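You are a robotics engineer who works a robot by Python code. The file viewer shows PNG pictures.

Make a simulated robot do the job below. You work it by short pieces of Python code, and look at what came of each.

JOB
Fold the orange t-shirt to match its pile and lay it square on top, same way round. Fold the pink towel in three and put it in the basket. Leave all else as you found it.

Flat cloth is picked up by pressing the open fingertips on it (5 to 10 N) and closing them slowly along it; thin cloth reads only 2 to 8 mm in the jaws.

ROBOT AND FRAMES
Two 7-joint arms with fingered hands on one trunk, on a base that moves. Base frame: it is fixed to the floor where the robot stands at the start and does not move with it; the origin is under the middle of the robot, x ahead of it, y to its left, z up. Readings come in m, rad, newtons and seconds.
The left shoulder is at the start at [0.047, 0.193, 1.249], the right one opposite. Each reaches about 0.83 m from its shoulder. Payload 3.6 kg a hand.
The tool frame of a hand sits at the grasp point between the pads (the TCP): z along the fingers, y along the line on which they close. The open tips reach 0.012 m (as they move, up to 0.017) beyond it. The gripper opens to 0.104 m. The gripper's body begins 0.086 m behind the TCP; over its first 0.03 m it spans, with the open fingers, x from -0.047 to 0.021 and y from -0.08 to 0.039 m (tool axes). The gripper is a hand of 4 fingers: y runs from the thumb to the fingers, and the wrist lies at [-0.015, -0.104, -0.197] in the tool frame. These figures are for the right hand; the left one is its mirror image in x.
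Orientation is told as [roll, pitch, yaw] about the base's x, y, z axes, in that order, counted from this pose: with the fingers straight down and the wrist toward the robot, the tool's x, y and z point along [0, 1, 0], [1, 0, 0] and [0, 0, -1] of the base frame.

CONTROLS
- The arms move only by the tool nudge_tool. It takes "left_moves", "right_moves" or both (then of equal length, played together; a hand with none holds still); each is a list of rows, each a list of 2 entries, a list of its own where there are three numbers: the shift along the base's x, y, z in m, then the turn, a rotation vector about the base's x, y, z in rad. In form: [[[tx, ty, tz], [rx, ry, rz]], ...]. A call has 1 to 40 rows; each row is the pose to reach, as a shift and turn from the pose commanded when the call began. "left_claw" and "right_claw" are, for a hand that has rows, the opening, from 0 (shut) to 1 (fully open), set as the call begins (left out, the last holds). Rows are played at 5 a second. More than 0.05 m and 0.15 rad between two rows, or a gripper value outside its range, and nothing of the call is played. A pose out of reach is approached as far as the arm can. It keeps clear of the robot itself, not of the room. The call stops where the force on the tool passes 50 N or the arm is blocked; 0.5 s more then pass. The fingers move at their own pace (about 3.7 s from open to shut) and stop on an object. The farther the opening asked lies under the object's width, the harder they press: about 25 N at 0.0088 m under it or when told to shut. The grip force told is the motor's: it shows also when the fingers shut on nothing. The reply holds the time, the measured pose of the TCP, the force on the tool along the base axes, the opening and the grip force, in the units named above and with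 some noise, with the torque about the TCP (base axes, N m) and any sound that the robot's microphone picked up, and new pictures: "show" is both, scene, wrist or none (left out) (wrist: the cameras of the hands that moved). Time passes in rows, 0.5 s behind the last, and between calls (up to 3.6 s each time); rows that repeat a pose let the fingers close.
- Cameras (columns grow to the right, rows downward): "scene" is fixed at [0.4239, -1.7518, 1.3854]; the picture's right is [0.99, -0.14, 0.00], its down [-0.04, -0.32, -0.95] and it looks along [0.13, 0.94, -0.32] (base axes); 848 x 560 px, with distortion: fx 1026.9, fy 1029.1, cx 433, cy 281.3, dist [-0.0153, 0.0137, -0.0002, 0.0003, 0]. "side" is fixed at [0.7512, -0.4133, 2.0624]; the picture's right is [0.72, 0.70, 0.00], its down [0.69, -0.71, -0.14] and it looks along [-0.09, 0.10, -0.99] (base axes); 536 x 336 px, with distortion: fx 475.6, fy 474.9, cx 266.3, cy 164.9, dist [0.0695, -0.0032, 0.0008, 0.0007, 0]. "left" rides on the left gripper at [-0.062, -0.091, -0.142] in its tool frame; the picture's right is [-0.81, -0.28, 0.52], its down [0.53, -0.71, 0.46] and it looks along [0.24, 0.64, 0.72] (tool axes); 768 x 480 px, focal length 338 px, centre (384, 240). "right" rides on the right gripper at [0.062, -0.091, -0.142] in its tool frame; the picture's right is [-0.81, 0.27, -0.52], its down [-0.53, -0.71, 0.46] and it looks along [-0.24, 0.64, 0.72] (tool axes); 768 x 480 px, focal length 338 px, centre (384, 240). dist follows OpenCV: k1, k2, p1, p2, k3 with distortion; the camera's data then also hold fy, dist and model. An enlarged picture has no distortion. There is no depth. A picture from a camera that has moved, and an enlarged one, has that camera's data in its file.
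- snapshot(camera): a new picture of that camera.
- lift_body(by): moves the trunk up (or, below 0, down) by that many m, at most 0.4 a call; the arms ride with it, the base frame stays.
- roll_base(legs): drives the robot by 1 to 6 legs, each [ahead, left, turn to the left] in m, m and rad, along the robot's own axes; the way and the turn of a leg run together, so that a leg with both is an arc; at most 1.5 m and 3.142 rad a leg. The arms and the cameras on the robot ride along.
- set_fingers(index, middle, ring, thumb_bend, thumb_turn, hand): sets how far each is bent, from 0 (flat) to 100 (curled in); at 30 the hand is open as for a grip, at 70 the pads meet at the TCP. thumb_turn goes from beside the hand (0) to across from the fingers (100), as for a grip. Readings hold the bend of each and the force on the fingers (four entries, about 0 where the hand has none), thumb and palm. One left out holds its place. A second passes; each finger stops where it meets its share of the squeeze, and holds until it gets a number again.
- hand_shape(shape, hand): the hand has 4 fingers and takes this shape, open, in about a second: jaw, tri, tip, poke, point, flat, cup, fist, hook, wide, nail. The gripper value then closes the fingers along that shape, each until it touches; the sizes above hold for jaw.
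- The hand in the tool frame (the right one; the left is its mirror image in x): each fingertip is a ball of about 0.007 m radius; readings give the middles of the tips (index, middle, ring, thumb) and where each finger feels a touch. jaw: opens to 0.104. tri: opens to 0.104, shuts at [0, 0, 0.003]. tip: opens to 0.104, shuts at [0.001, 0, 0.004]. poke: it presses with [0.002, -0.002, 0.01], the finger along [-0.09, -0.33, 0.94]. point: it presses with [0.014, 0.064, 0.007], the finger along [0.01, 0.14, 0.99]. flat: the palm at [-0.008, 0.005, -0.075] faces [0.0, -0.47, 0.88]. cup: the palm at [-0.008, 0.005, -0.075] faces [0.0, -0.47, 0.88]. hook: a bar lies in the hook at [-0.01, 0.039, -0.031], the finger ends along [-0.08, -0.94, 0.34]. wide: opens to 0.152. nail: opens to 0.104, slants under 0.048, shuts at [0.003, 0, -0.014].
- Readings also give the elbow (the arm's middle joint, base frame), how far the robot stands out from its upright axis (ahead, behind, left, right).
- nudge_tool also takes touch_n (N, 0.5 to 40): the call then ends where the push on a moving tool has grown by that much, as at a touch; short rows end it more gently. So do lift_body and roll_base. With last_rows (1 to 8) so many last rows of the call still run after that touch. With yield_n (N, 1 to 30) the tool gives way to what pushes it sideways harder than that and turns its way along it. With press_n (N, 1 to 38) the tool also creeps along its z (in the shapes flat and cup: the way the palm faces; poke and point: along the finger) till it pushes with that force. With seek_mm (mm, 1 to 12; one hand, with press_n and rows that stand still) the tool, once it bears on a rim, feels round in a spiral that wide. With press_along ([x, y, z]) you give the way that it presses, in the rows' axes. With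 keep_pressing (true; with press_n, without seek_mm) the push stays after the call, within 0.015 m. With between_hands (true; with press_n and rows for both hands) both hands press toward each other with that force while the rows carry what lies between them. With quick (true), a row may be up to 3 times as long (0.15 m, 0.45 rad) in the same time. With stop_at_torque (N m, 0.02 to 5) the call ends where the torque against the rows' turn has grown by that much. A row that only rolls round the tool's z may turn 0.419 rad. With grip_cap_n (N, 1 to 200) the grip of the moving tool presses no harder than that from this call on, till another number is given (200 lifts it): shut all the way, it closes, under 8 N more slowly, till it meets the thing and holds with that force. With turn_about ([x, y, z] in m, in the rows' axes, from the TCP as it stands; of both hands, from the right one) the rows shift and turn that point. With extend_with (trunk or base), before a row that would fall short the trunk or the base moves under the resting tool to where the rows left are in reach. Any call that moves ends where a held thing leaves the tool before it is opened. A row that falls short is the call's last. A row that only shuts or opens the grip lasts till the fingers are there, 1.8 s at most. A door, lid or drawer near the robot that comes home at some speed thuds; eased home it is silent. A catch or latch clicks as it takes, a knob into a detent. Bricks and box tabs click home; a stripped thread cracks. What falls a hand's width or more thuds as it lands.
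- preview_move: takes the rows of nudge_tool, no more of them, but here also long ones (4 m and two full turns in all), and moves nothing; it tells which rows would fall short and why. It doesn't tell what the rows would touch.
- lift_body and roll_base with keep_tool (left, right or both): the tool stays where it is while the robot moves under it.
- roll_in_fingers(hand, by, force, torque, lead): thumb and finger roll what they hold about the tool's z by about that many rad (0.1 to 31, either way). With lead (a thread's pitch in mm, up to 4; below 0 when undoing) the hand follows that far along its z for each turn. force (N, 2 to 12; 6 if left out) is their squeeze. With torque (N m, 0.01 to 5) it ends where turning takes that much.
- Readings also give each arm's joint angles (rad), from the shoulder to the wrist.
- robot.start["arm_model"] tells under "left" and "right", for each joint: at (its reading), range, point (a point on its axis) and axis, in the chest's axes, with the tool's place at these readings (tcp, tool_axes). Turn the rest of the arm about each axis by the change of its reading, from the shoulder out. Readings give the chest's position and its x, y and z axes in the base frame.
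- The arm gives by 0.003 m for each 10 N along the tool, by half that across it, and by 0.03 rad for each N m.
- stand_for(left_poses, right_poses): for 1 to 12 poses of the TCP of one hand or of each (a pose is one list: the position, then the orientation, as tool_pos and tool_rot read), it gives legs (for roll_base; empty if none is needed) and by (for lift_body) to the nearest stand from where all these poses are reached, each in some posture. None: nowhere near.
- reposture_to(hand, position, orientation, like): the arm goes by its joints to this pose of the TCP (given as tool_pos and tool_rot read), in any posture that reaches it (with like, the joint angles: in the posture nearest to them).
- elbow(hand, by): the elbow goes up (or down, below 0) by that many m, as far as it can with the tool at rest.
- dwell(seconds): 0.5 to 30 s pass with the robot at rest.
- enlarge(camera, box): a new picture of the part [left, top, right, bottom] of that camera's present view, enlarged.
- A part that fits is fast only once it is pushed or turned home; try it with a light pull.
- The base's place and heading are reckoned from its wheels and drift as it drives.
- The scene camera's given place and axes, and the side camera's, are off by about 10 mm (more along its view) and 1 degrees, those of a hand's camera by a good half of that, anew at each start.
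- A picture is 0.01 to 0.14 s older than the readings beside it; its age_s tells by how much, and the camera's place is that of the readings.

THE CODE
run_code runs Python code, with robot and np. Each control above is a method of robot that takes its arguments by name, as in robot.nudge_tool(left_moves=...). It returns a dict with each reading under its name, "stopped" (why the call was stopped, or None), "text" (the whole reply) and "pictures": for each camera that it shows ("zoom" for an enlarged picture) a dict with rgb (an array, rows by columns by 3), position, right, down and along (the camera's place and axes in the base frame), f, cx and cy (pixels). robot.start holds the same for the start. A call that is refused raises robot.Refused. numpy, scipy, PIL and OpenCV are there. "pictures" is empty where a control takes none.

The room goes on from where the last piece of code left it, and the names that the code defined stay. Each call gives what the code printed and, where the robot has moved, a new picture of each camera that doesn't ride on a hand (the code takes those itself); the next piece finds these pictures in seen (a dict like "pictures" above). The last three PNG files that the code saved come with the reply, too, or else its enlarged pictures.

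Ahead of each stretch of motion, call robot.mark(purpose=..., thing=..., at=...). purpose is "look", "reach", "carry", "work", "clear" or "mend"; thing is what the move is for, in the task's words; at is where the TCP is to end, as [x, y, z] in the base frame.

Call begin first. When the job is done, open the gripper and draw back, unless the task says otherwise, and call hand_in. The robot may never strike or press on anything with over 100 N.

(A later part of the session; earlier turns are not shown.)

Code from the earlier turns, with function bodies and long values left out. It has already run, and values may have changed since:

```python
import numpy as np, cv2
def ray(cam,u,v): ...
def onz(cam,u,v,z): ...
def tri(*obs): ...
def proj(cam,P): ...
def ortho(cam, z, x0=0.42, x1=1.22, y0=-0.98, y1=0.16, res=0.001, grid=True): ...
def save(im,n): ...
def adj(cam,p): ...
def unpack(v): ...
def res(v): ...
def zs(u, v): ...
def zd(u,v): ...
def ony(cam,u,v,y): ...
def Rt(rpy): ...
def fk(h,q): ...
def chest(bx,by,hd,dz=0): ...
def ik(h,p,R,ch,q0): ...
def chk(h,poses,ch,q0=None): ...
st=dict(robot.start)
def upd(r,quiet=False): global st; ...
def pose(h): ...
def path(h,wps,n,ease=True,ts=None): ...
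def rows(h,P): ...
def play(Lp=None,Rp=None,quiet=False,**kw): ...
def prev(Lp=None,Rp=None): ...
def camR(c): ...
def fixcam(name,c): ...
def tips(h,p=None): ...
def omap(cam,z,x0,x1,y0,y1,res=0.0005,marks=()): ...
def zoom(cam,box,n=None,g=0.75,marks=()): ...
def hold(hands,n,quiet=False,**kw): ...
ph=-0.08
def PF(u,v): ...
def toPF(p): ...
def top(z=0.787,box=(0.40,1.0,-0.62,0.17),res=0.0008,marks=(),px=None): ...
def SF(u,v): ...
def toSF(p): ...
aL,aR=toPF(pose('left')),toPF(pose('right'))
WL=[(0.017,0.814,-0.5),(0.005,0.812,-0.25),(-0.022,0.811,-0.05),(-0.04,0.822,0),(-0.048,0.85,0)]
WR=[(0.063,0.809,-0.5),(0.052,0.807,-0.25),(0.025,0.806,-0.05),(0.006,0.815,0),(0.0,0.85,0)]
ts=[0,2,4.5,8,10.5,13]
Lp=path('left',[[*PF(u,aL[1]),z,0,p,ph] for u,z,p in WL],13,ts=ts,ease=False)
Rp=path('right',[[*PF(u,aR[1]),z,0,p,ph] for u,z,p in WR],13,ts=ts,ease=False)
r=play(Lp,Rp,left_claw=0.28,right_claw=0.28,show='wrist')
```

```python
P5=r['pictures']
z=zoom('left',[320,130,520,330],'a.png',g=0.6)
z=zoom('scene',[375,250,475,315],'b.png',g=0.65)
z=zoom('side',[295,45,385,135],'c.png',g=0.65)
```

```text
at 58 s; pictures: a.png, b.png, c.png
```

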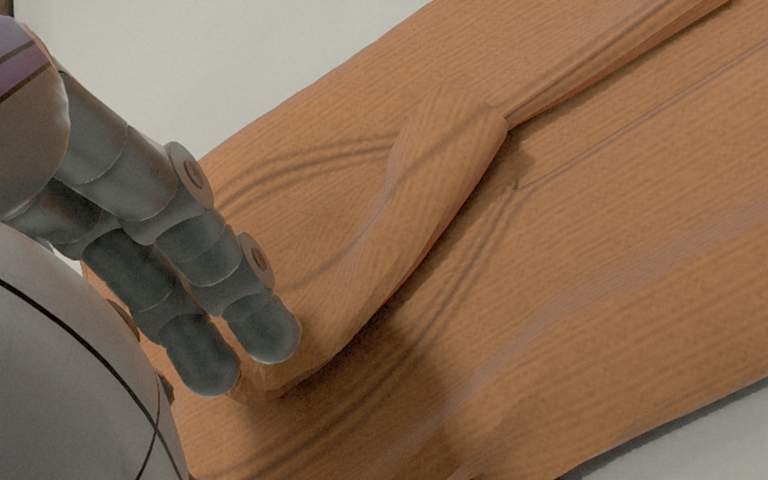

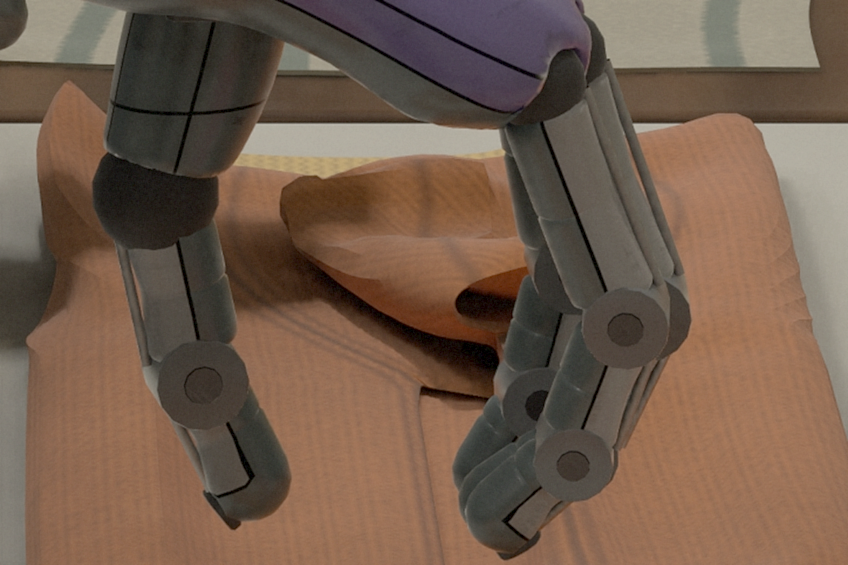

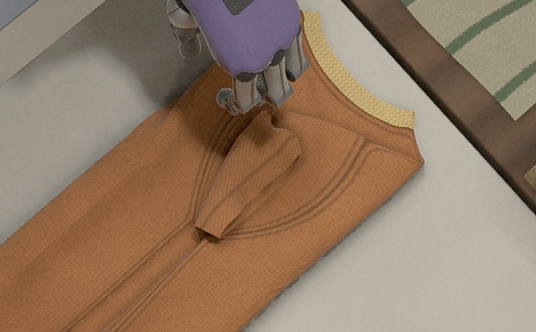

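```python
zD=z
zL=zoom('left',[320,130,520,330]);zS=zoom('scene',[375,250,475,315])
for n,uv in [('low far',(222,238)),('low near',(197,226)),('edge mid',(265,200)),('tip',(301,150)),('top',(285,128)),('fold top',(258,115)),('fold mid',(222,165)),('armpit1',(193,221))]:
    p=onz(zD,*uv,0.808);print(n,p,toPF(p))
print(tri((zD,222,238),(zL,440,86)),tri((zD,197,226),(zL,507,122)),tri((zD,193,221),(zL,518,187),(zS,421,388)))
print(tri((zD,260,113),(zS,295,180)), tri((zD,301,150),(zS,500,175)))
print('edge',[toPF(onz(zD,*uv,0.792)) for uv in[(424,163),(300,275),(110,150),(30,225)]])
```

```text
low far [ 0.6524 -0.065   0.808 ] [0.0448 0.4039]
low near [ 0.6331 -0.0711  0.808 ] [0.026  0.3963]
edge mid [ 0.6558 -0.0221  0.808 ] [0.0447 0.4469]
tip [0.6493 0.0241 0.808 ] [0.0345 0.4925]
top [0.6294 0.0283 0.808 ] [0.0144 0.4951]
fold top [0.6083 0.0219 0.808 ] [-0.0061  0.4869]
fold mid [ 0.615  -0.0246  0.808 ] [0.0042 0.4412]
armpit1 [ 0.6284 -0.0704  0.808 ] [0.0213 0.3966]
(array([ 0.6529, -0.0678,  0.8163]), [0.0005, 0.0005]) (array([ 0.6323, -0.0743,  0.8105]), [0.0027, 0.0027]) (array([ 0.6257, -0.0677,  0.7931]), [0.0018, 0.0025, 0.001])
(array([0.6092, 0.0229, 0.8108]), [0.0006, 0.0006]) (array([0.6519, 0.0227, 0.8107]), [0.0024, 0.0024])
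edge [array([0.1011, 0.5597]), array([0.1021, 0.4323]), array([-0.0619,  0.3913]), array([-0.0588,  0.3083])]
at 58 s; pictures: 091_zoom.png, 092_zoom.png
```

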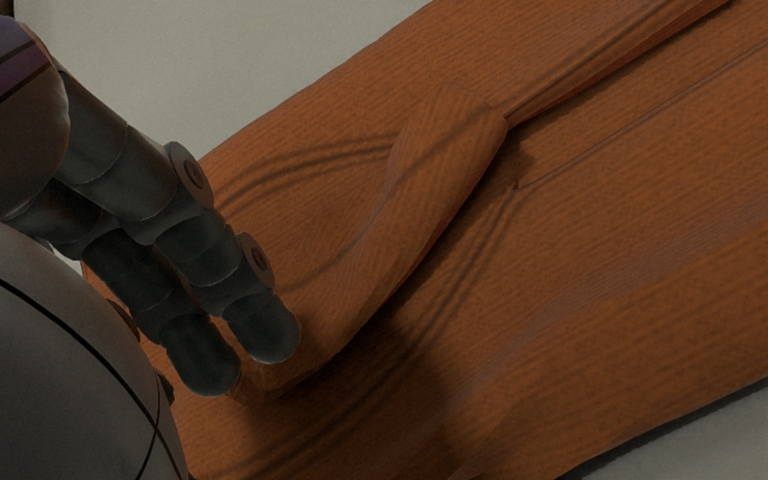

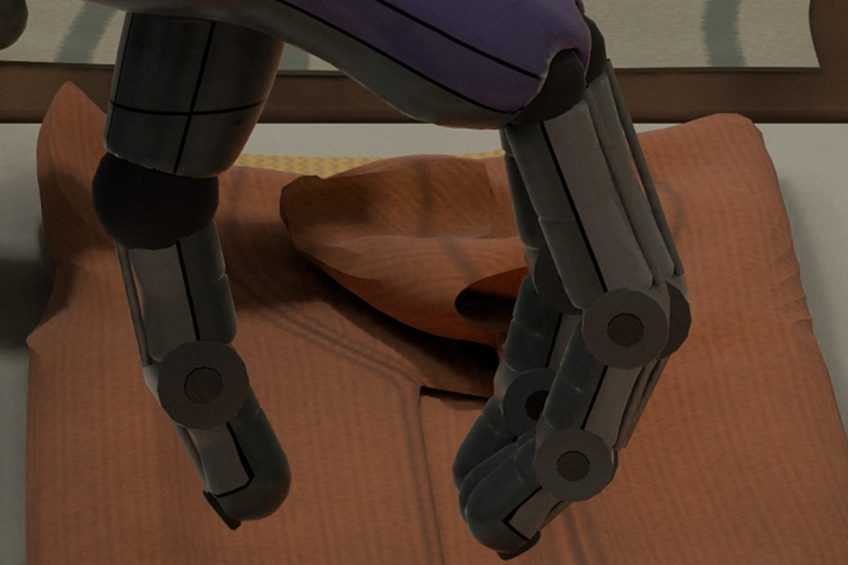

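```python
robot.mark(purpose='mend',thing='orange t-shirt',at=[*PF(-0.078,0.458),0.821])
WL=[(-0.005,0.853,0.18),(0.016,0.838,0.25),(0.014,0.8195,0.25),(-0.03,0.819,0.25),(-0.078,0.821,0.25)]
Lp=path('left',[[*PF(u,0.458),z,0,p,ph] for u,z,p in WL],17,ts=[0,4,7,10,13.5,17],ease=False)
prev(Lp)
r=play(Lp,left_claw=0.8,show='wrist')
z=zoom('left',[300,110,560,330],'a.png',g=0.6)
z=zoom('scene',[365,245,485,325],'b.png',g=0.65)
save(top(),'c.png')
```

```text
every row is in reach
left fingertips at the last pose, as now bent (base frame): [[0.553, -0.009, 0.812], [0.555, 0.008, 0.811], [0.558, 0.025, 0.815], [0.511, 0.001, 0.824]]
t 62.1 stopped None
  left [0.5339, -0.0011, 0.8212] [0.003, 0.255, -0.078] F [0.1, 0.5, -0.2] w 0.083 gf 0.0 ff [0.0, 0.0, 0.0, 0.1, 0.0, 0.1]
  right [0.5891, -0.2873, 0.8497] [0.0, -0.007, -0.078] F [-0.2, 0.1, 0.0] w 0.0301 gf 0.2 ff [0.0, 0.1, 0.0, 0.0, 0.0, 0.0]
   ["left joints allow a turn about the tool's z of: [4.189, -0.873]"]
at 63 s; pictures: scene, side, a.png, b.png, c.png
```

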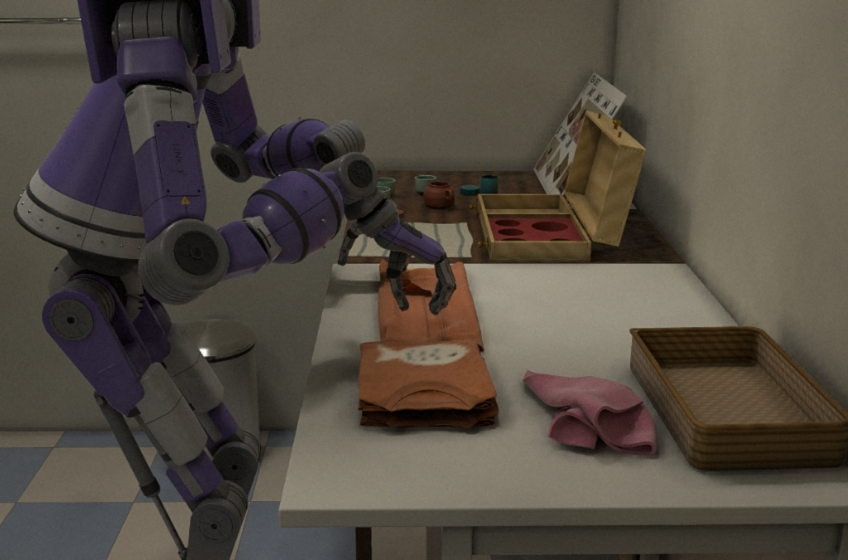

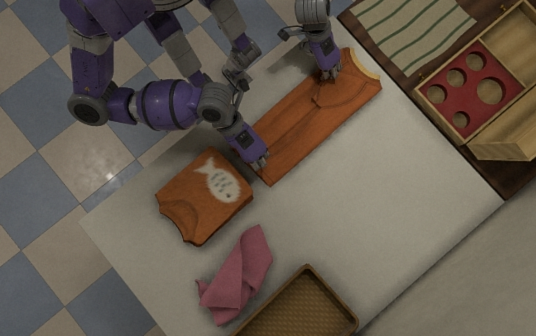

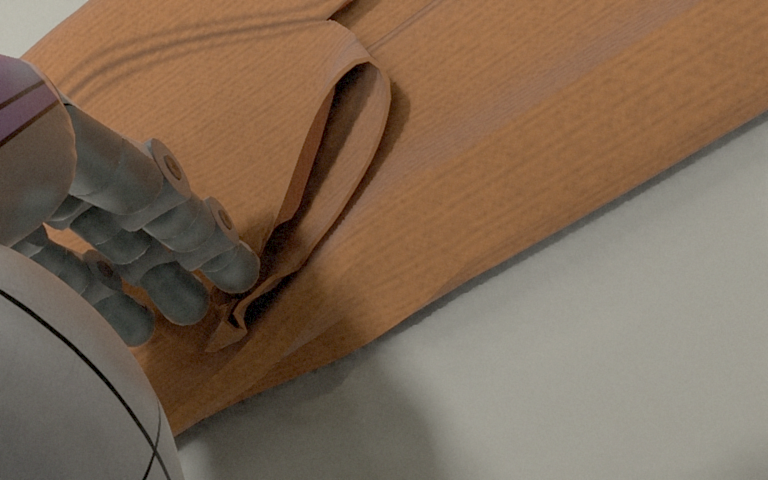

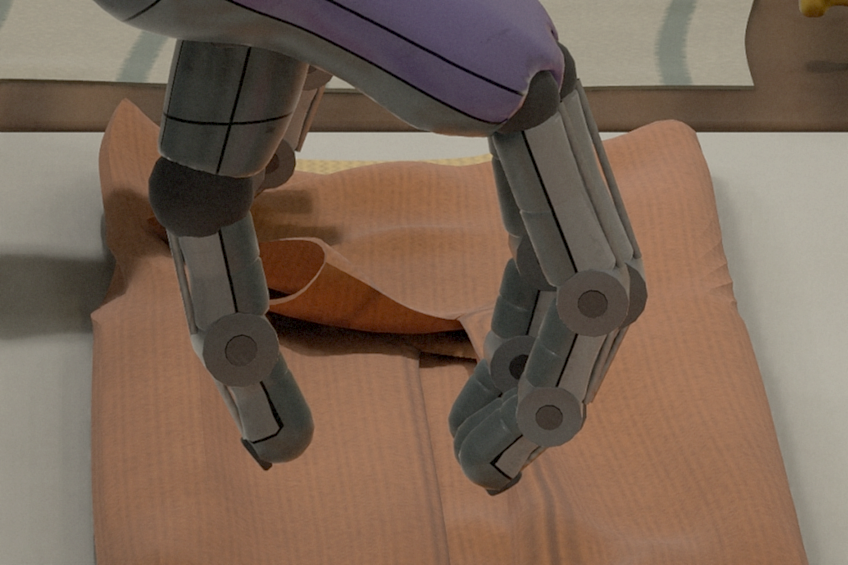

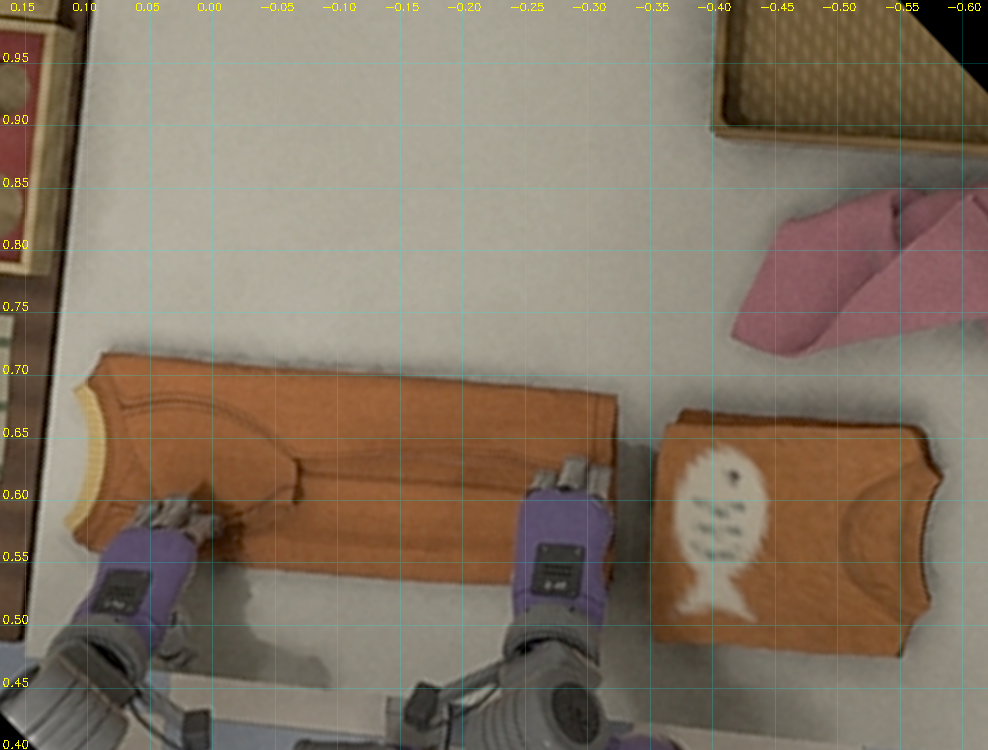

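```python
def Ro(yaw,pitch=0,roll=0): # own pitch/roll, then yaw
    return [roll,pitch,yaw]
yl,yr=ph-1.45,ph+1.45
def plan(near):
    uL,uR=(-0.06,0.05) if near=='left' else (0.05,-0.06)
    LP=[[*PF(uL+.02,0.175),0.795,0,0,yl],[*PF(uL,0.1),0.93,0,0,yl],[*PF(uL,-0.06),0.84,0,0,yl],[*PF(uL,0.3),0.795,0,0,yl],[*PF(uL,0.15),0.95,0,0.2,yl],[*PF(uL,-0.07),0.86,0,0.45,yl]]
    RP=[[*PF(uR+.02,0.175),0.795,0,0,yr],[*PF(uR,0.1),0.93,0,0,yr],[*PF(uR,-0.06),0.84,0,0,yr],[*PF(uR,0.3),0.795,0,0,yr],[*PF(uR,0.15),0.95,0,-0.3,yr],[*PF(uR,-0.07),0.86,0,-0.6,yr]]
    return LP,RP
for near in('left','right'):
  for b in[(0.17,-0.34,-0.089,0),(0.20,-0.36,-0.089,0)]:
    LP,RP=plan(near);print(near,b);chk('left',LP,chest(*b),st['left_joint angles']);chk('right',RP,chest(*b),st['right_joint angles'])
```

```text
left (0.17, -0.34, -0.089, 0)
l [ 0.55 -0.29  0.8   0.    0.   -1.53] err 0.000 marg 0.69 [ 0.63  0.66 -0.7   1.82  1.14 -1.13 -0.83] elb [0.35 0.01 1.01] wr [ 0.56 -0.18  0.99]
l [ 0.52 -0.36  0.93  0.    0.   -1.53] err 0.000 marg 0.36 [ 1.    0.66 -0.95  2.15  1.14 -1.26 -0.28] elb [0.42 0.   1.05] wr [ 0.53 -0.25  1.13]
l [ 0.51 -0.52  0.84  0.    0.   -1.53] err 0.000 marg 0.61 [ 1.05  0.21 -1.26  1.7   0.84 -1.08 -0.17] elb [ 0.45 -0.14  1.02] wr [ 0.52 -0.41  1.04]
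l [ 0.54 -0.16  0.8   0.    0.   -1.53] err 0.000 marg 0.71 [ 0.67  1.08 -0.86  1.81  1.58 -0.88 -1.12] elb [0.33 0.1  1.1 ] wr [ 0.55 -0.06  0.99]
l [ 0.53 -0.31  0.95  0.    0.2  -1.53] err 0.000 marg 0.33 [ 1.3   0.78 -1.17  2.19  1.26 -1.32 -0.16] elb [0.46 0.03 1.12] wr [ 0.54 -0.25  1.16]
l [ 0.51 -0.53  0.86  0.    0.45 -1.53] err 0.000 marg 0.32 [ 1.43 -0.08 -1.56  1.42  1.07 -1.35  0.06] elb [ 0.5  -0.23  1.1 ] wr [ 0.52 -0.52  1.08]
r [ 0.66 -0.3   0.8   0.    0.    1.37] err 0.000 marg 0.49 [ 1.04  0.09 -0.92  1.14  1.05 -1.08 -0.83] elb [ 0.42 -0.56  1.02] wr [ 0.65 -0.4   0.99]
r [ 0.63 -0.37  0.93  0.    0.    1.37] err 0.000 marg 0.78 [ 1.24  0.47 -1.02  1.67  1.29 -1.22 -0.51] elb [ 0.43 -0.68  1.08] wr [ 0.63 -0.47  1.13]
r [ 0.62 -0.53  0.84  0.    0.    1.37] err 0.000 marg 0.90 [ 1.04  0.76 -0.95  1.53  1.52 -1.1  -1.01] elb [ 0.35 -0.75  1.07] wr [ 0.61 -0.63  1.04]
r [ 0.65 -0.17  0.8   0.    0.    1.37] err 0.000 marg 0.22 [ 1.25 -0.18 -1.32  0.81  1.24 -0.82 -0.67] elb [ 0.45 -0.48  1.07] wr [ 0.64 -0.27  0.99]
r [ 0.64 -0.32  0.95  0.   -0.3   1.37] err 0.000 marg 0.84 [ 1.21  0.48 -1.05  1.67  1.47 -0.93 -0.62] elb [ 0.42 -0.68  1.07] wr [ 0.62 -0.48  1.11]
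r [ 0.62 -0.54  0.86  0.   -0.6   1.37] err 0.000 marg 0.68 [ 0.74  0.62 -0.4   1.23  1.97 -1.33 -1.61] elb [ 0.31 -0.72  1.02] wr [ 0.6  -0.73  0.96]
left (0.2, -0.36, -0.089, 0)
l [ 0.55 -0.29  0.8   0.    0.   -1.53] err 0.000 marg 0.58 [ 0.53  0.75 -0.68  1.93  1.14 -1.09 -0.82] elb [0.35 0.02 1.02] wr [ 0.56 -0.18  0.99]
l [ 0.52 -0.36  0.93  0.    0.   -1.53] err 0.000 marg 0.24 [ 0.92  0.74 -0.91  2.28  1.12 -1.26 -0.25] elb [0.43 0.01 1.05] wr [ 0.53 -0.25  1.13]
l [ 0.51 -0.52  0.84  0.    0.   -1.53] err 0.000 marg 0.67 [ 0.97  0.27 -1.25  1.85  0.77 -1.12 -0.13] elb [ 0.46 -0.13  1.  ] wr [ 0.52 -0.41  1.04]
l [ 0.54 -0.16  0.8   0.    0.   -1.53] err 0.000 marg 0.63 [ 0.55  1.17 -0.82  1.88  1.61 -0.81 -1.16] elb [0.34 0.1  1.12] wr [ 0.55 -0.06  0.99]
l [ 0.53 -0.31  0.95  0.    0.2  -1.53] err 0.000 marg 0.20 [ 1.22  0.87 -1.12  2.31  1.24 -1.33 -0.14] elb [0.46 0.03 1.12] wr [ 0.54 -0.25  1.16]
l [ 0.51 -0.53  0.86  0.    0.45 -1.53] err 0.000 marg 0.39 [ 1.4  -0.01 -1.58  1.59  1.02 -1.39  0.16] elb [ 0.53 -0.23  1.1 ] wr [ 0.52 -0.52  1.08]
r [ 0.66 -0.3   0.8   0.    0.    1.37] err 0.000 marg 0.52 [ 1.    0.12 -0.98  1.27  0.99 -1.07 -0.7 ] elb [ 0.43 -0.59  1.01] wr [ 0.65 -0.4   0.99]
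r [ 0.63 -0.37  0.93  0.    0.    1.37] err 0.000 marg 0.73 [ 1.22  0.47 -1.06  1.79  1.23 -1.21 -0.39] elb [ 0.45 -0.7   1.07] wr [ 0.63 -0.47  1.13]
r [ 0.62 -0.53  0.84  0.    0.    1.37] err 0.000 marg 0.83 [ 1.    0.81 -0.98  1.68  1.47 -1.05 -0.9 ] elb [ 0.37 -0.78  1.08] wr [ 0.61 -0.63  1.04]
r [ 0.65 -0.17  0.8   0.    0.    1.37] err 0.000 marg 0.23 [ 1.21 -0.17 -1.35  0.94  1.12 -0.82 -0.51] elb [ 0.47 -0.5   1.06] wr [ 0.64 -0.27  0.99]
r [ 0.64 -0.32  0.95  0.   -0.3   1.37] err 0.000 marg 0.72 [ 1.19  0.49 -1.09  1.79  1.36 -0.9  -0.49] elb [ 0.44 -0.7   1.07] wr [ 0.62 -0.48  1.11]
r [ 0.62 -0.54  0.86  0.   -0.6   1.37] err 0.000 marg 0.75 [ 0.61  0.64 -0.36  1.42  1.94 -1.26 -1.55] elb [ 0.31 -0.74  1.01] wr [ 0.6  -0.73  0.96]
right (0.17, -0.34, -0.089, 0)
l [ 0.66 -0.3   0.8   0.    0.   -1.53] err 0.000 marg 0.76 [ 0.88  0.43 -0.65  1.35  1.2  -1.24 -1.07] elb [ 0.41 -0.06  1.01] wr [ 0.67 -0.19  0.99]
l [ 0.63 -0.37  0.93  0.    0.   -1.53] err 0.000 marg 0.73 [ 1.17  0.51 -0.92  1.71  1.29 -1.27 -0.55] elb [ 0.47 -0.04  1.07] wr [ 0.64 -0.26  1.13]
l [ 0.62 -0.53  0.84  0.    0.   -1.53] err 0.000 marg 0.50 [ 1.22  0.09 -1.21  1.24  1.14 -0.99 -0.51] elb [ 0.48 -0.17  1.06] wr [ 0.63 -0.42  1.04]
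l [ 0.65 -0.17  0.8   0.    0.   -1.53] err 0.000 marg 0.91 [ 0.94  0.8  -0.87  1.36  1.61 -1.1  -1.28] elb [0.4  0.04 1.07] wr [ 0.66 -0.06  0.99]
l [ 0.64 -0.32  0.95  0.    0.2  -1.53] err 0.000 marg 0.70 [ 1.43  0.63 -1.18  1.73  1.4  -1.31 -0.46] elb [ 0.49 -0.01  1.13] wr [ 0.65 -0.25  1.16]
l [ 0.62 -0.54  0.86  0.    0.45 -1.53] err 0.000 marg 0.18 [ 1.5  -0.23 -1.48  0.85  1.22 -1.26 -0.37] elb [ 0.5  -0.28  1.13] wr [ 0.63 -0.53  1.08]
r [ 0.55 -0.29  0.8   0.    0.    1.37] err 0.000 marg 0.69 [ 0.86  0.28 -1.05  1.64  0.87 -1.08 -0.49] elb [ 0.36 -0.62  0.99] wr [ 0.54 -0.39  0.99]
r [ 0.52 -0.36  0.93  0.    0.    1.37] err 0.000 marg 0.40 [ 1.12  0.62 -1.09  2.12  1.13 -1.21 -0.21] elb [ 0.39 -0.71  1.07] wr [ 0.52 -0.46  1.13]
r [ 0.51 -0.52  0.84  0.    0.    1.37] err 0.000 marg 0.54 [ 0.86  1.02 -1.    1.98  1.42 -0.92 -0.8 ] elb [ 0.28 -0.8   1.1 ] wr [ 0.5  -0.62  1.04]
r [ 0.54 -0.16  0.8   0.    0.    1.37] err 0.000 marg 0.39 [ 1.03 -0.01 -1.33  1.38  0.8  -0.94 -0.23] elb [ 0.41 -0.53  1.01] wr [ 0.53 -0.27  0.99]
r [ 0.53 -0.31  0.95  0.   -0.3   1.37] err 0.000 marg 0.40 [ 1.04  0.62 -1.07  2.11  1.17 -0.9  -0.29] elb [ 0.37 -0.71  1.05] wr [ 0.51 -0.47  1.11]
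r [ 0.51 -0.53  0.86  0.   -0.6   1.37] err 0.000 marg 0.76 [ 0.29  0.71 -0.17  1.68  1.94 -1.25 -1.54] elb [ 0.2  -0.74  1.01] wr [ 0.49 -0.73  0.96]
right (0.2, -0.36, -0.089, 0)
l [ 0.66 -0.3   0.8   0.    0.   -1.53] err 0.000 marg 0.78 [ 0.79  0.53 -0.63  1.5   1.21 -1.23 -1.03] elb [ 0.42 -0.05  1.01] wr [ 0.67 -0.19  0.99]
l [ 0.63 -0.37  0.93  0.    0.   -1.53] err 0.000 marg 0.66 [ 1.1   0.61 -0.9   1.86  1.28 -1.27 -0.5 ] elb [ 0.48 -0.03  1.07] wr [ 0.64 -0.26  1.13]
l [ 0.62 -0.53  0.84  0.    0.   -1.53] err 0.000 marg 0.59 [ 1.15  0.19 -1.2   1.44  1.05 -1.02 -0.42] elb [ 0.5  -0.16  1.04] wr [ 0.63 -0.42  1.04]
l [ 0.65 -0.17  0.8   0.    0.   -1.53] err 0.000 marg 0.93 [ 0.83  0.9  -0.81  1.48  1.62 -1.08 -1.27] elb [0.4  0.04 1.07] wr [ 0.66 -0.06  0.99]
l [ 0.64 -0.32  0.95  0.    0.2  -1.53] err 0.000 marg 0.63 [ 1.37  0.73 -1.14  1.88  1.37 -1.32 -0.41] elb [ 0.5  -0.01  1.13] wr [ 0.65 -0.25  1.16]
l [ 0.62 -0.54  0.86  0.    0.45 -1.53] err 0.000 marg 0.31 [ 1.47 -0.1  -1.5   1.14  1.17 -1.29 -0.21] elb [ 0.54 -0.26  1.12] wr [ 0.63 -0.53  1.08]
r [ 0.55 -0.29  0.8   0.    0.    1.37] err 0.000 marg 0.68 [ 0.84  0.28 -1.12  1.72  0.79 -1.08 -0.38] elb [ 0.38 -0.63  0.98] wr [ 0.54 -0.39  0.99]
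r [ 0.52 -0.36  0.93  0.    0.    1.37] err 0.000 marg 0.31 [ 1.11  0.59 -1.15  2.2   1.04 -1.22 -0.08] elb [ 0.42 -0.73  1.06] wr [ 0.52 -0.46  1.13]
r [ 0.51 -0.52  0.84  0.    0.    1.37] err 0.000 marg 0.42 [ 0.86  1.06 -1.08  2.09  1.32 -0.85 -0.67] elb [ 0.31 -0.83  1.1 ] wr [ 0.5  -0.62  1.04]
r [ 0.54 -0.16  0.8   0.    0.    1.37] err 0.000 marg 0.36 [ 1.   -0.04 -1.38  1.43  0.72 -0.96 -0.13] elb [ 0.43 -0.54  1.01] wr [ 0.53 -0.27  0.99]
r [ 0.53 -0.31  0.95  0.   -0.3   1.37] err 0.000 marg 0.32 [ 1.03  0.6  -1.13  2.2   1.03 -0.91 -0.15] elb [ 0.4  -0.73  1.05] wr [ 0.51 -0.47  1.11]
r [ 0.51 -0.53  0.86  0.   -0.6   1.37] err 0.000 marg 0.70 [ 0.17  0.69 -0.12  1.81  1.9  -1.21 -1.52] elb [ 0.2  -0.75  1.01] wr [ 0.49 -0.73  0.96]
at 63 s; pictures: none, as the robot has not moved
```

```python
yl,yr=ph-1.5,ph+1.5
gR=PF(-0.036,0.177);gL=PF(0.070,0.177)
robot.mark(purpose='reach',thing='orange t-shirt',at=[*gR,0.796])
pl=pose('left')
Lp=path('left',[[pl[0]+0.005,pl[1]-0.005,0.862,0,0.18,-0.3],[0.665,-0.04,0.885,0,0,yl]],14,ts=[0,3,14],ease=False);Rp=path('right',[[*gR,0.845,0,0,yr]],14,ease=False)
prev(Lp,Rp)
r=play(Lp,Rp,left_claw=0.33,right_claw=0.33)
r=upd(robot.roll_base(legs=[[0.013,-0.226,0.0]],keep_tool='right'));print(r['robot x, y, heading'])
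Lp=path('left',[[*gL,0.845,0,0,yl]],4);Rp=path('right',[[*gR,0.845,0,0,yr]],4)
r=play(Lp,Rp,show='wrist');P6=r['pictures']
save(np.hstack([omap(fixcam(h,P6[h]),0.792,0.46,0.76,-0.42,-0.15,marks=np.vstack([tips('left'),tips('right')])) for h in('left','right')]),'a.png')
save(np.vstack([P6['left']['rgb'],P6['right']['rgb']]),'b.png')
save(top(),'c.png')
```

```text
every row is in reach
left fingertips at the last pose, as now bent (base frame): [[0.659, -0.089, 0.881], [0.676, -0.089, 0.881], [0.692, -0.089, 0.884], [0.666, 0.01, 0.882]]
right fingertips at the last pose, as now bent (base frame): [[0.552, -0.263, 0.841], [0.568, -0.264, 0.841], [0.584, -0.267, 0.845], [0.551, -0.307, 0.842]]
t 65.8 stopped None
  left [0.665, -0.0405, 0.8856] [-0.004, -0.004, -1.583] F [-0.5, 0.2, 0.0] w 0.0343 gf 0.1 ff [0.0, 0.0, 0.0, 0.0, 0.0, 0.1]
  right [0.5545, -0.2843, 0.8448] [-0.005, 0.0, 1.422] F [0.1, 0.3, -0.2] w 0.035 gf 0.1 ff [0.0, 0.1, 0.0, 0.1, 0.0, 0.0]
   ["left joints allow a turn about the tool's z of: [2.443, -2.967]", "right joints allow a turn about the tool's z of: [2.793, -2.967]"]
t 71.1 stopped None
  left [0.6583, -0.265, 0.8851] [-0.003, -0.002, -1.581] F [-0.1, 0.2, -0.3] w 0.0343 gf 0.1 ff [0.0, 0.1, 0.0, 0.1, 0.1, 0.0]
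  right [0.5558, -0.2826, 0.8449] [-0.005, 0.002, 1.417] F [-0.3, 0.4, -0.3] w 0.035 gf 0.1 ff [0.1, 0.0, 0.1, 0.0, 0.1, 0.0]
[0.1955, -0.3378, -0.092]
t 72.2 stopped None
  left [0.6591, -0.2939, 0.8447] [-0.003, 0.0, -1.581] F [0.0, 0.2, -0.1] w 0.0343 gf 0.0 ff [0.0, 0.0, 0.0, 0.0, 0.0, 0.1]
  right [0.5545, -0.2853, 0.8447] [-0.005, 0.002, 1.417] F [-0.4, 0.1, -0.3] w 0.035 gf 0.2 ff [0.0, 0.0, 0.0, 0.0, 0.1, 0.1]
   ["left joints allow a turn about the tool's z of: [2.443, -1.222]", "right joints allow a turn about the tool's z of: [1.92, -1.396]"]
at 72 s; pictures: scene, side, a.png, b.png, c.png
```

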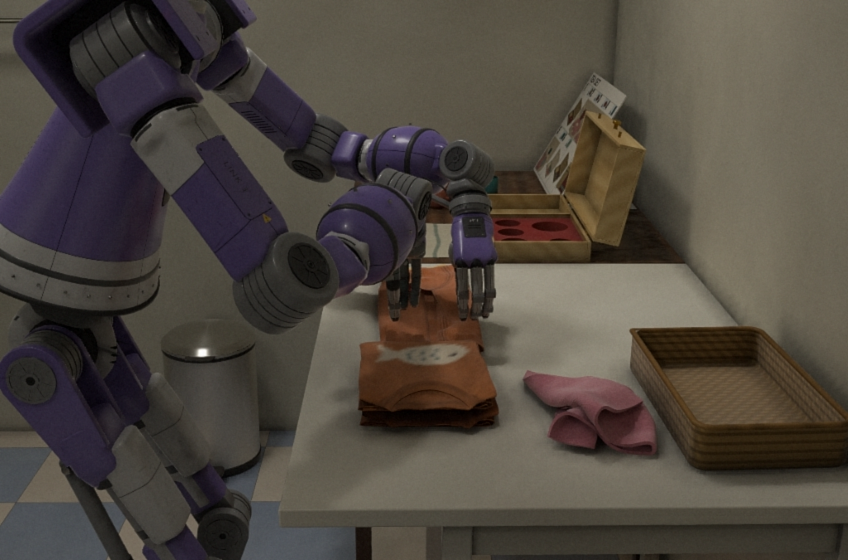

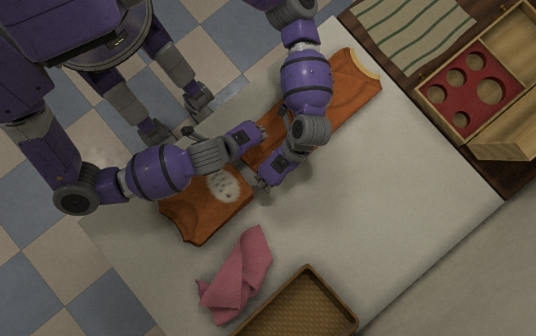

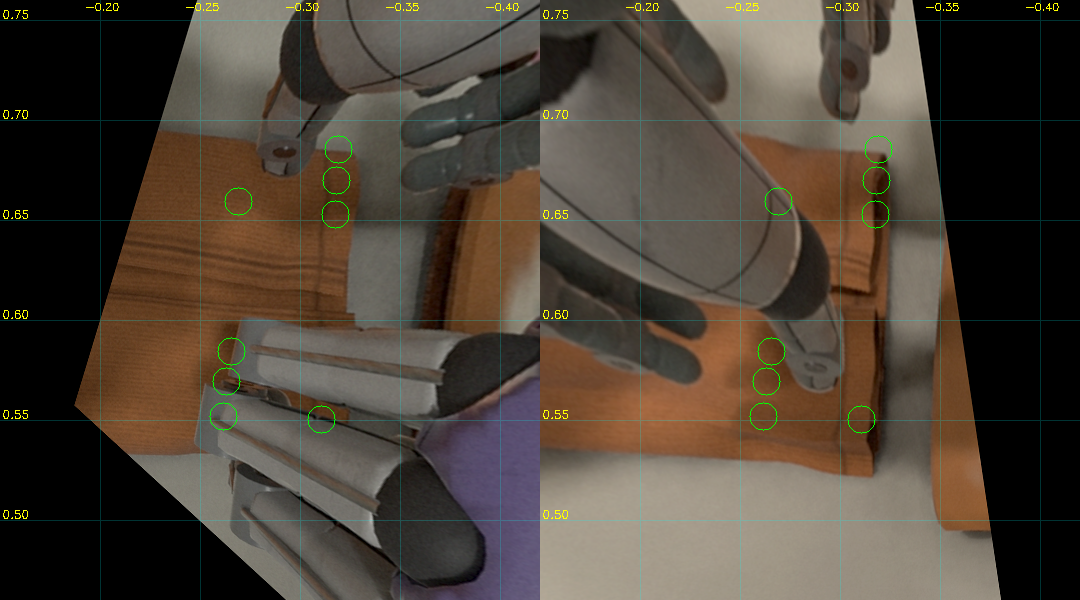

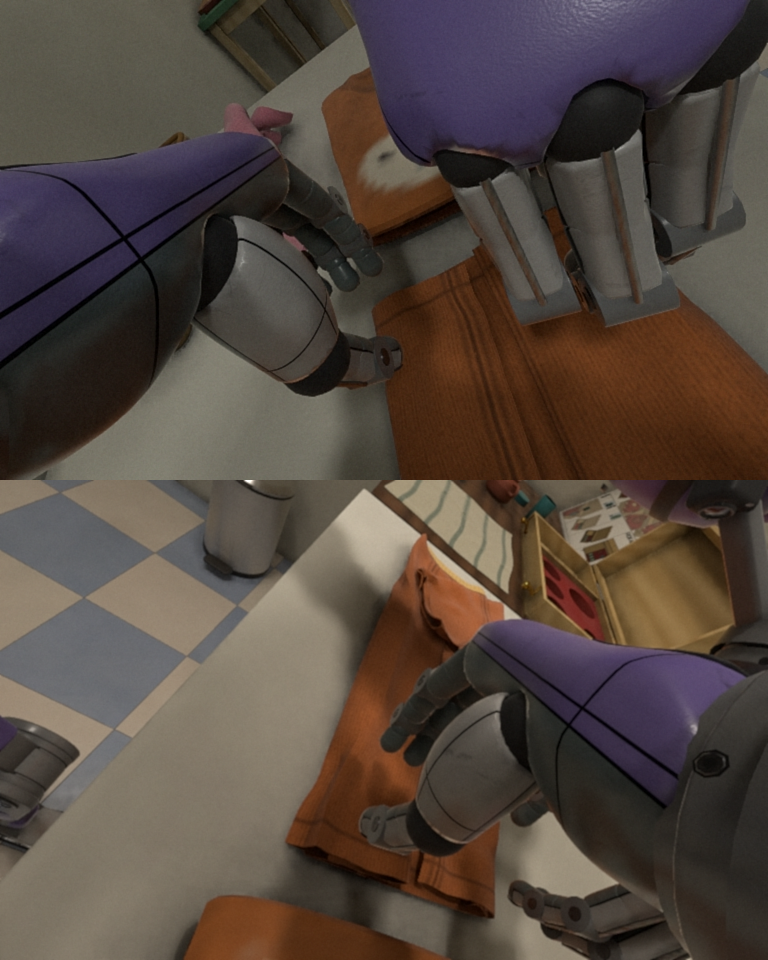

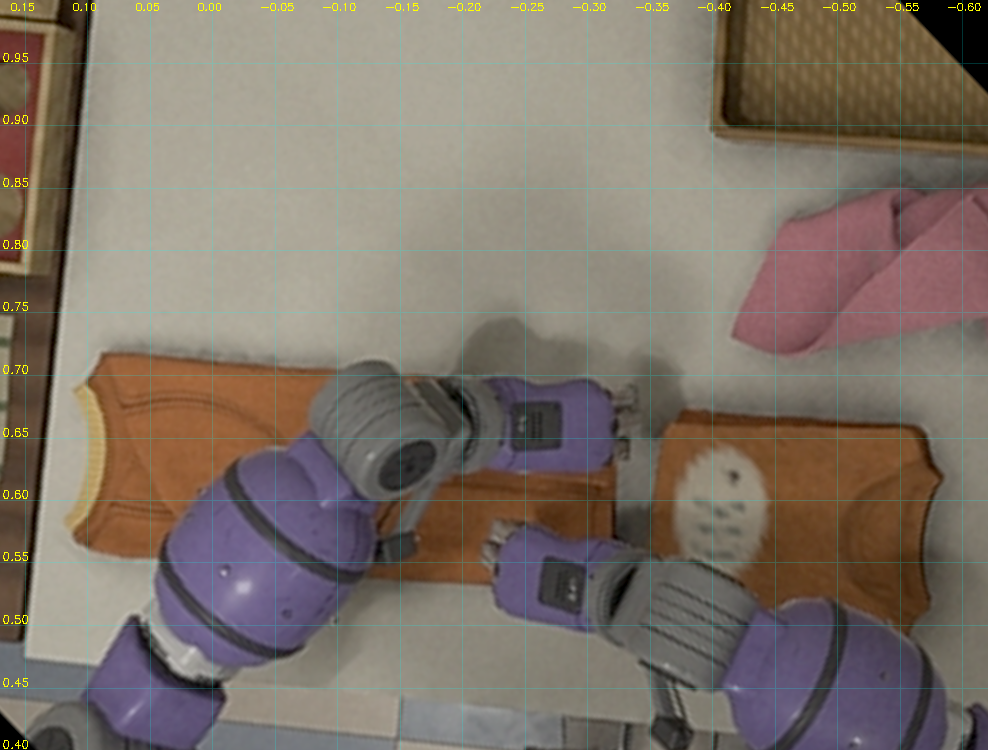

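```python
gR=PF(-0.039,0.180);gL=PF(0.069,0.179)
r=play(path('left',[[*gL,0.799,0,0,yl]],4),path('right',[[*gR,0.799,0,0,yr]],4),quiet=True)
r=hold(['left','right'],4,press_n=6.5)
if min(r['left_contact_force'][2],r['right_contact_force'][2])<4.5: r=hold(['left','right'],3,press_n=6.5)
r=hold(['left','right'],6,press_n=6.5,left_claw=0,right_claw=0,grip_cap_n=12,show='wrist')
print(r['left_fingertips'],r['right_fingertips'])
z=zoom('scene',[360,270,510,370],'a.png')
z=zoom('left',[250,180,550,420],'b.png');z=zoom('right',[240,180,540,420],'c.png')
```

```text
t 75.0 stopped None
  left [0.659, -0.2912, 0.7966] [0.0, -0.002, -1.581] F [-0.4, 0.6, 6.9] w 0.0329 gf 0.0 ff [0.0, 0.0, 0.0, 0.0, 0.0, 0.1]
  right [0.5502, -0.2807, 0.7958] [0.002, -0.007, 1.426] F [-0.1, -0.1, 6.9] w 0.0329 gf 0.0 ff [0.1, 0.0, 0.0, 0.0, 0.0, 0.0]
   ["left joints allow a turn about the tool's z of: [2.269, -1.222]", "right joints allow a turn about the tool's z of: [1.396, -1.396]"]
t 78.2 stopped None
  left [0.6592, -0.291, 0.7974] [0.007, 0.0, -1.58] F [0.0, 0.9, 6.5] w 0.0 gf 12.4 ff [0.1, 0.0, 0.0, 0.1, 0.0, 0.0]
  right [0.5508, -0.2804, 0.7967] [0.002, -0.005, 1.426] F [-0.2, 0.0, 8.2] w 0.0 gf 11.8 ff [0.0, 0.0, 0.0, 0.1, 0.1, 0.0]
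   ["left joints allow a turn about the tool's z of: [2.269, -1.222]", "right joints allow a turn about the tool's z of: [1.396, -1.396]"]
[[-0.0089, 0.0042, 0.0058], [0.0116, 0.0056, 0.0034], [0.0278, -0.0001, 0.0004], [-0.0007, -0.0125, 0.0045]] [[0.0068, 0.0049, 0.005], [-0.0114, 0.0052, 0.004], [-0.0281, 0.0007, 0.0009], [0.0005, -0.0114, 0.005]]
at 78 s; pictures: scene, side, a.png, b.png, c.png
```

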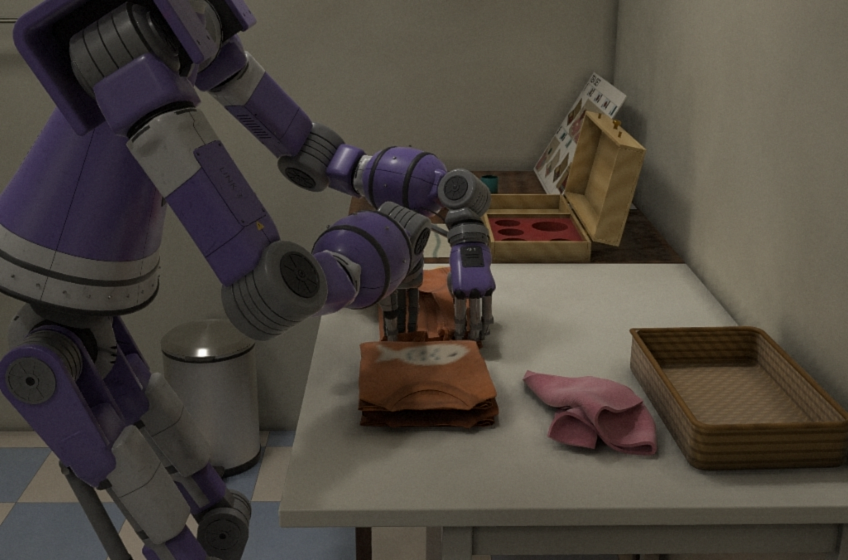

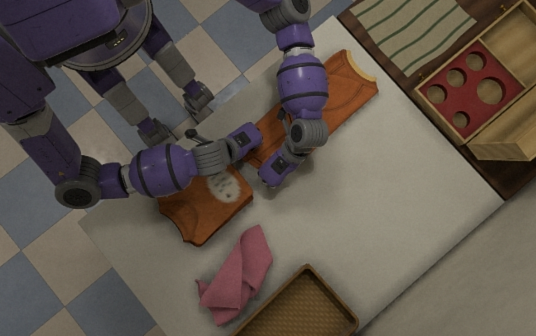

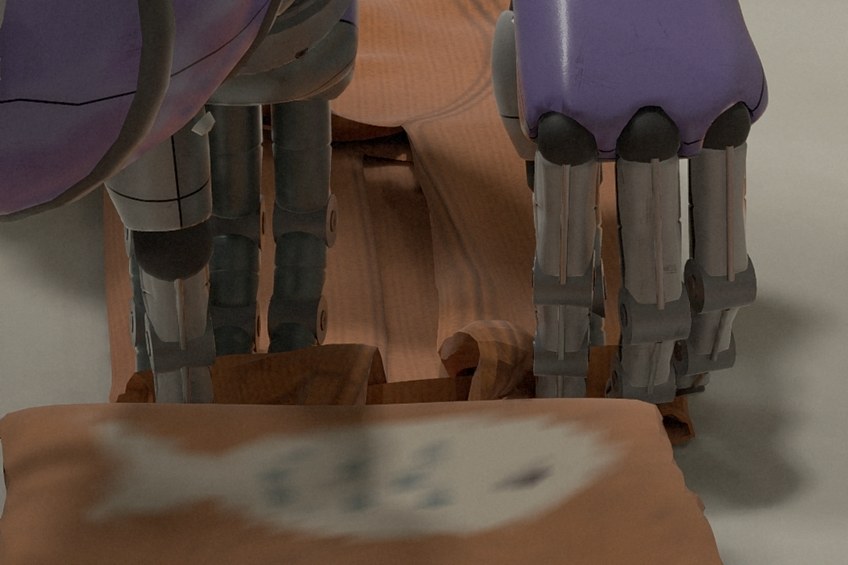

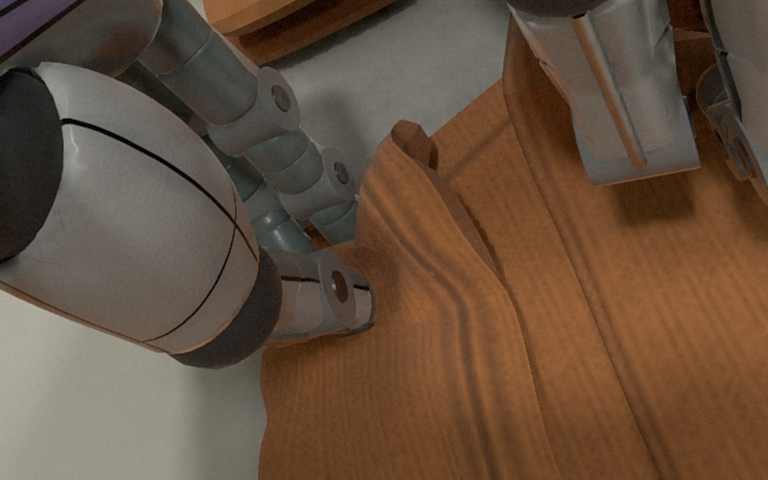

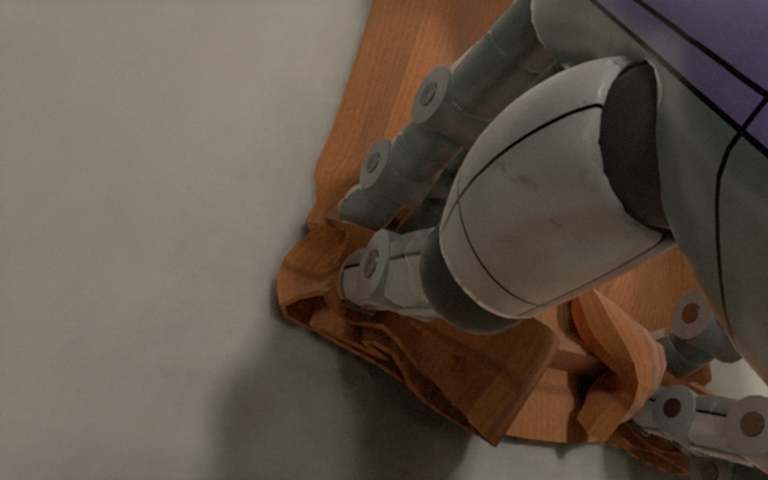

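```python
aL,aR=toPF(pose('left')),toPF(pose('right'));print(aL,aR)
def both(W,n,ts=None,ease=True,**kw):
    # W rows: du, v, z, left pitch, right pitch
    Lp=path('left',[[*PF(aL[0]+du,v),z,0,p1,yl] for du,v,z,p1,p2 in W],n,ts=ts,ease=ease)
    Rp=path('right',[[*PF(aR[0]+du,v+dv),z,0,p2,yr] for du,v,z,p1,p2 in W],n,ts=ts,ease=ease)
    return Lp,Rp
dv=aR[1]-aL[1]
robot.mark(purpose='carry',thing='orange t-shirt',at=[*PF(aR[0]-0.018,-0.057),0.838])
Lp,Rp=both([(-0.004,0.178,0.835,0,0),(-0.016,0.15,0.885,0,0)],7)
r=play(Lp,Rp,show='wrist')
z=zoom('scene',[350,230,530,370],'a.png')
save(np.vstack([r['pictures']['left']['rgb'],r['pictures']['right']['rgb']]),'b.png')
```

```text
[0.0696 0.1791] [-0.0393  0.181 ]
t 80.1 stopped None
  left [0.6406, -0.318, 0.8821] [-0.005, 0.003, -1.581] F [-0.6, -0.1, -0.3] w 0.0 gf 11.8 ff [0.0, 0.0, 0.0, 0.0, 0.1, 0.1]
  right [0.5322, -0.3095, 0.8816] [0.003, -0.002, 1.417] F [-0.1, 0.4, -0.7] w 0.0 gf 11.6 ff [0.0, 0.1, 0.0, 0.1, 0.0, 0.0]
   ["left joints allow a turn about the tool's z of: [2.618, -1.222]", "right joints allow a turn about the tool's z of: [2.094, -1.396]"]
at 80 s; pictures: scene, side, a.png, b.png
```

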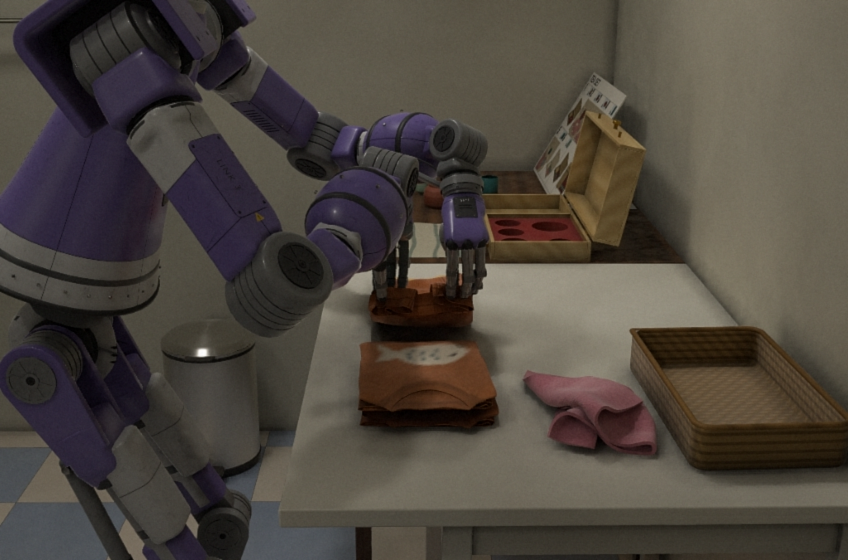

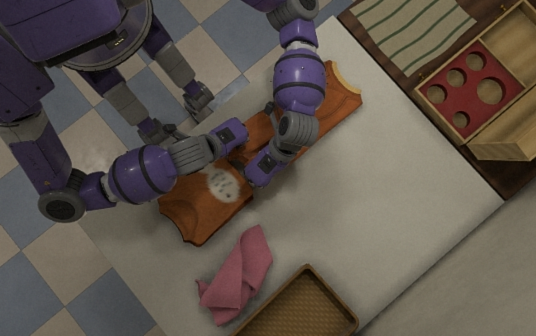

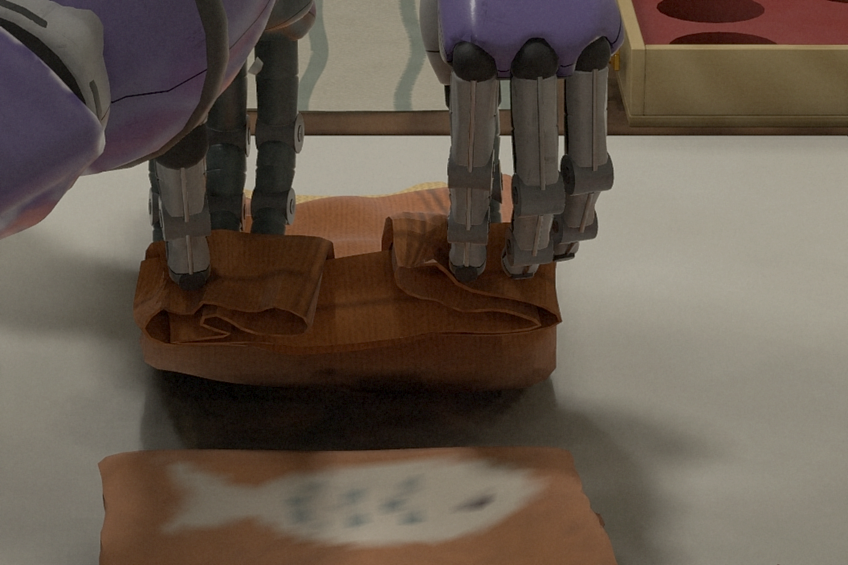

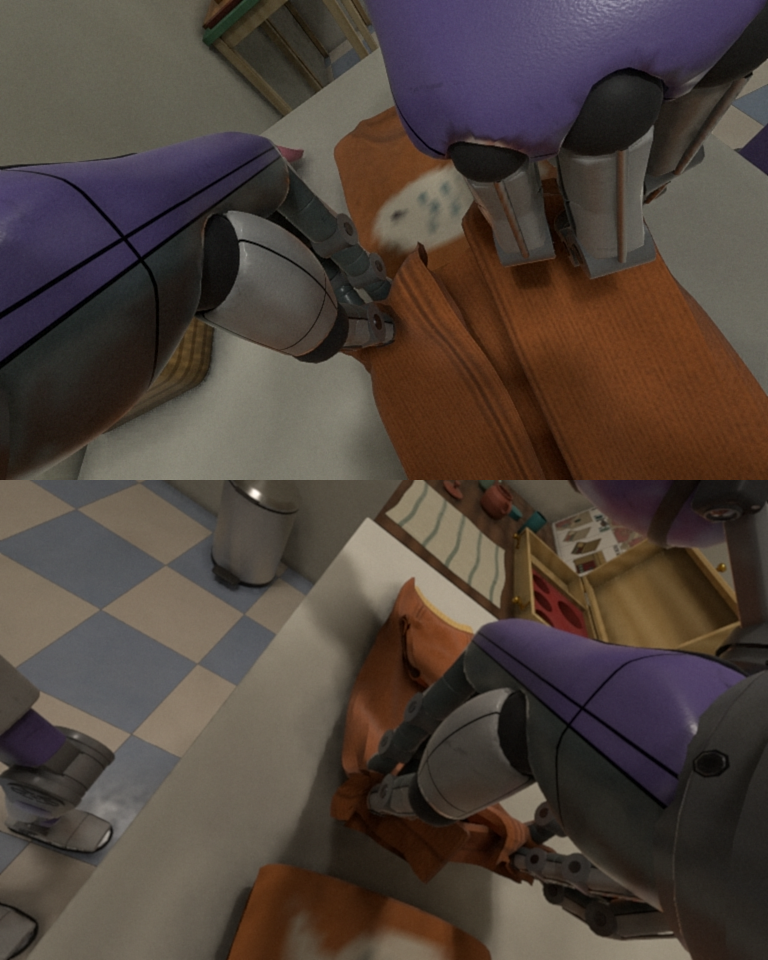

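```python
Lp,Rp=both([(-0.026,0.06,0.912,-0.15,0.12),(-0.022,-0.025,0.895,-0.35,0.28),(-0.017,-0.066,0.864,-0.45,0.35),(-0.017,-0.059,0.843,-0.45,0.35)],18,ts=[0,5,10,14.5,18])
prev(Lp,Rp)
r=play(Lp,Rp,show='wrist')
z=zoom('scene',[340,300,520,440],'a.png')
save(np.vstack([r['pictures']['left']['rgb'],r['pictures']['right']['rgb']]),'b.png')
save(top(0.81),'c.png')
```

```text
every row is in reach
left fingertips at the last pose, as now bent (base frame): [[0.615, -0.534, 0.841], [0.635, -0.535, 0.841], [0.651, -0.528, 0.843], [0.623, -0.518, 0.834]]
right fingertips at the last pose, as now bent (base frame): [[0.508, -0.512, 0.837], [0.526, -0.512, 0.837], [0.542, -0.519, 0.842], [0.513, -0.527, 0.843]]
t 84.3 stopped None
  left [0.6232, -0.5282, 0.845] [0.0, -0.452, -1.578] F [-0.5, -1.1, 3.6] w 0.0 gf 12.4 ff [0.1, 0.0, 0.0, 0.0, 0.0, 0.0]
  right [0.514, -0.5159, 0.844] [0.002, 0.354, 1.422] F [-0.3, 0.0, 2.4] w 0.0 gf 12.6 ff [0.0, 0.0, 0.0, 0.1, 0.1, 0.0]
   ["left joints allow a turn about the tool's z of: [1.571, -1.222]", "right joints allow a turn about the tool's z of: [2.618, -1.571]"]
at 84 s; pictures: scene, side, a.png, b.png, c.png
```

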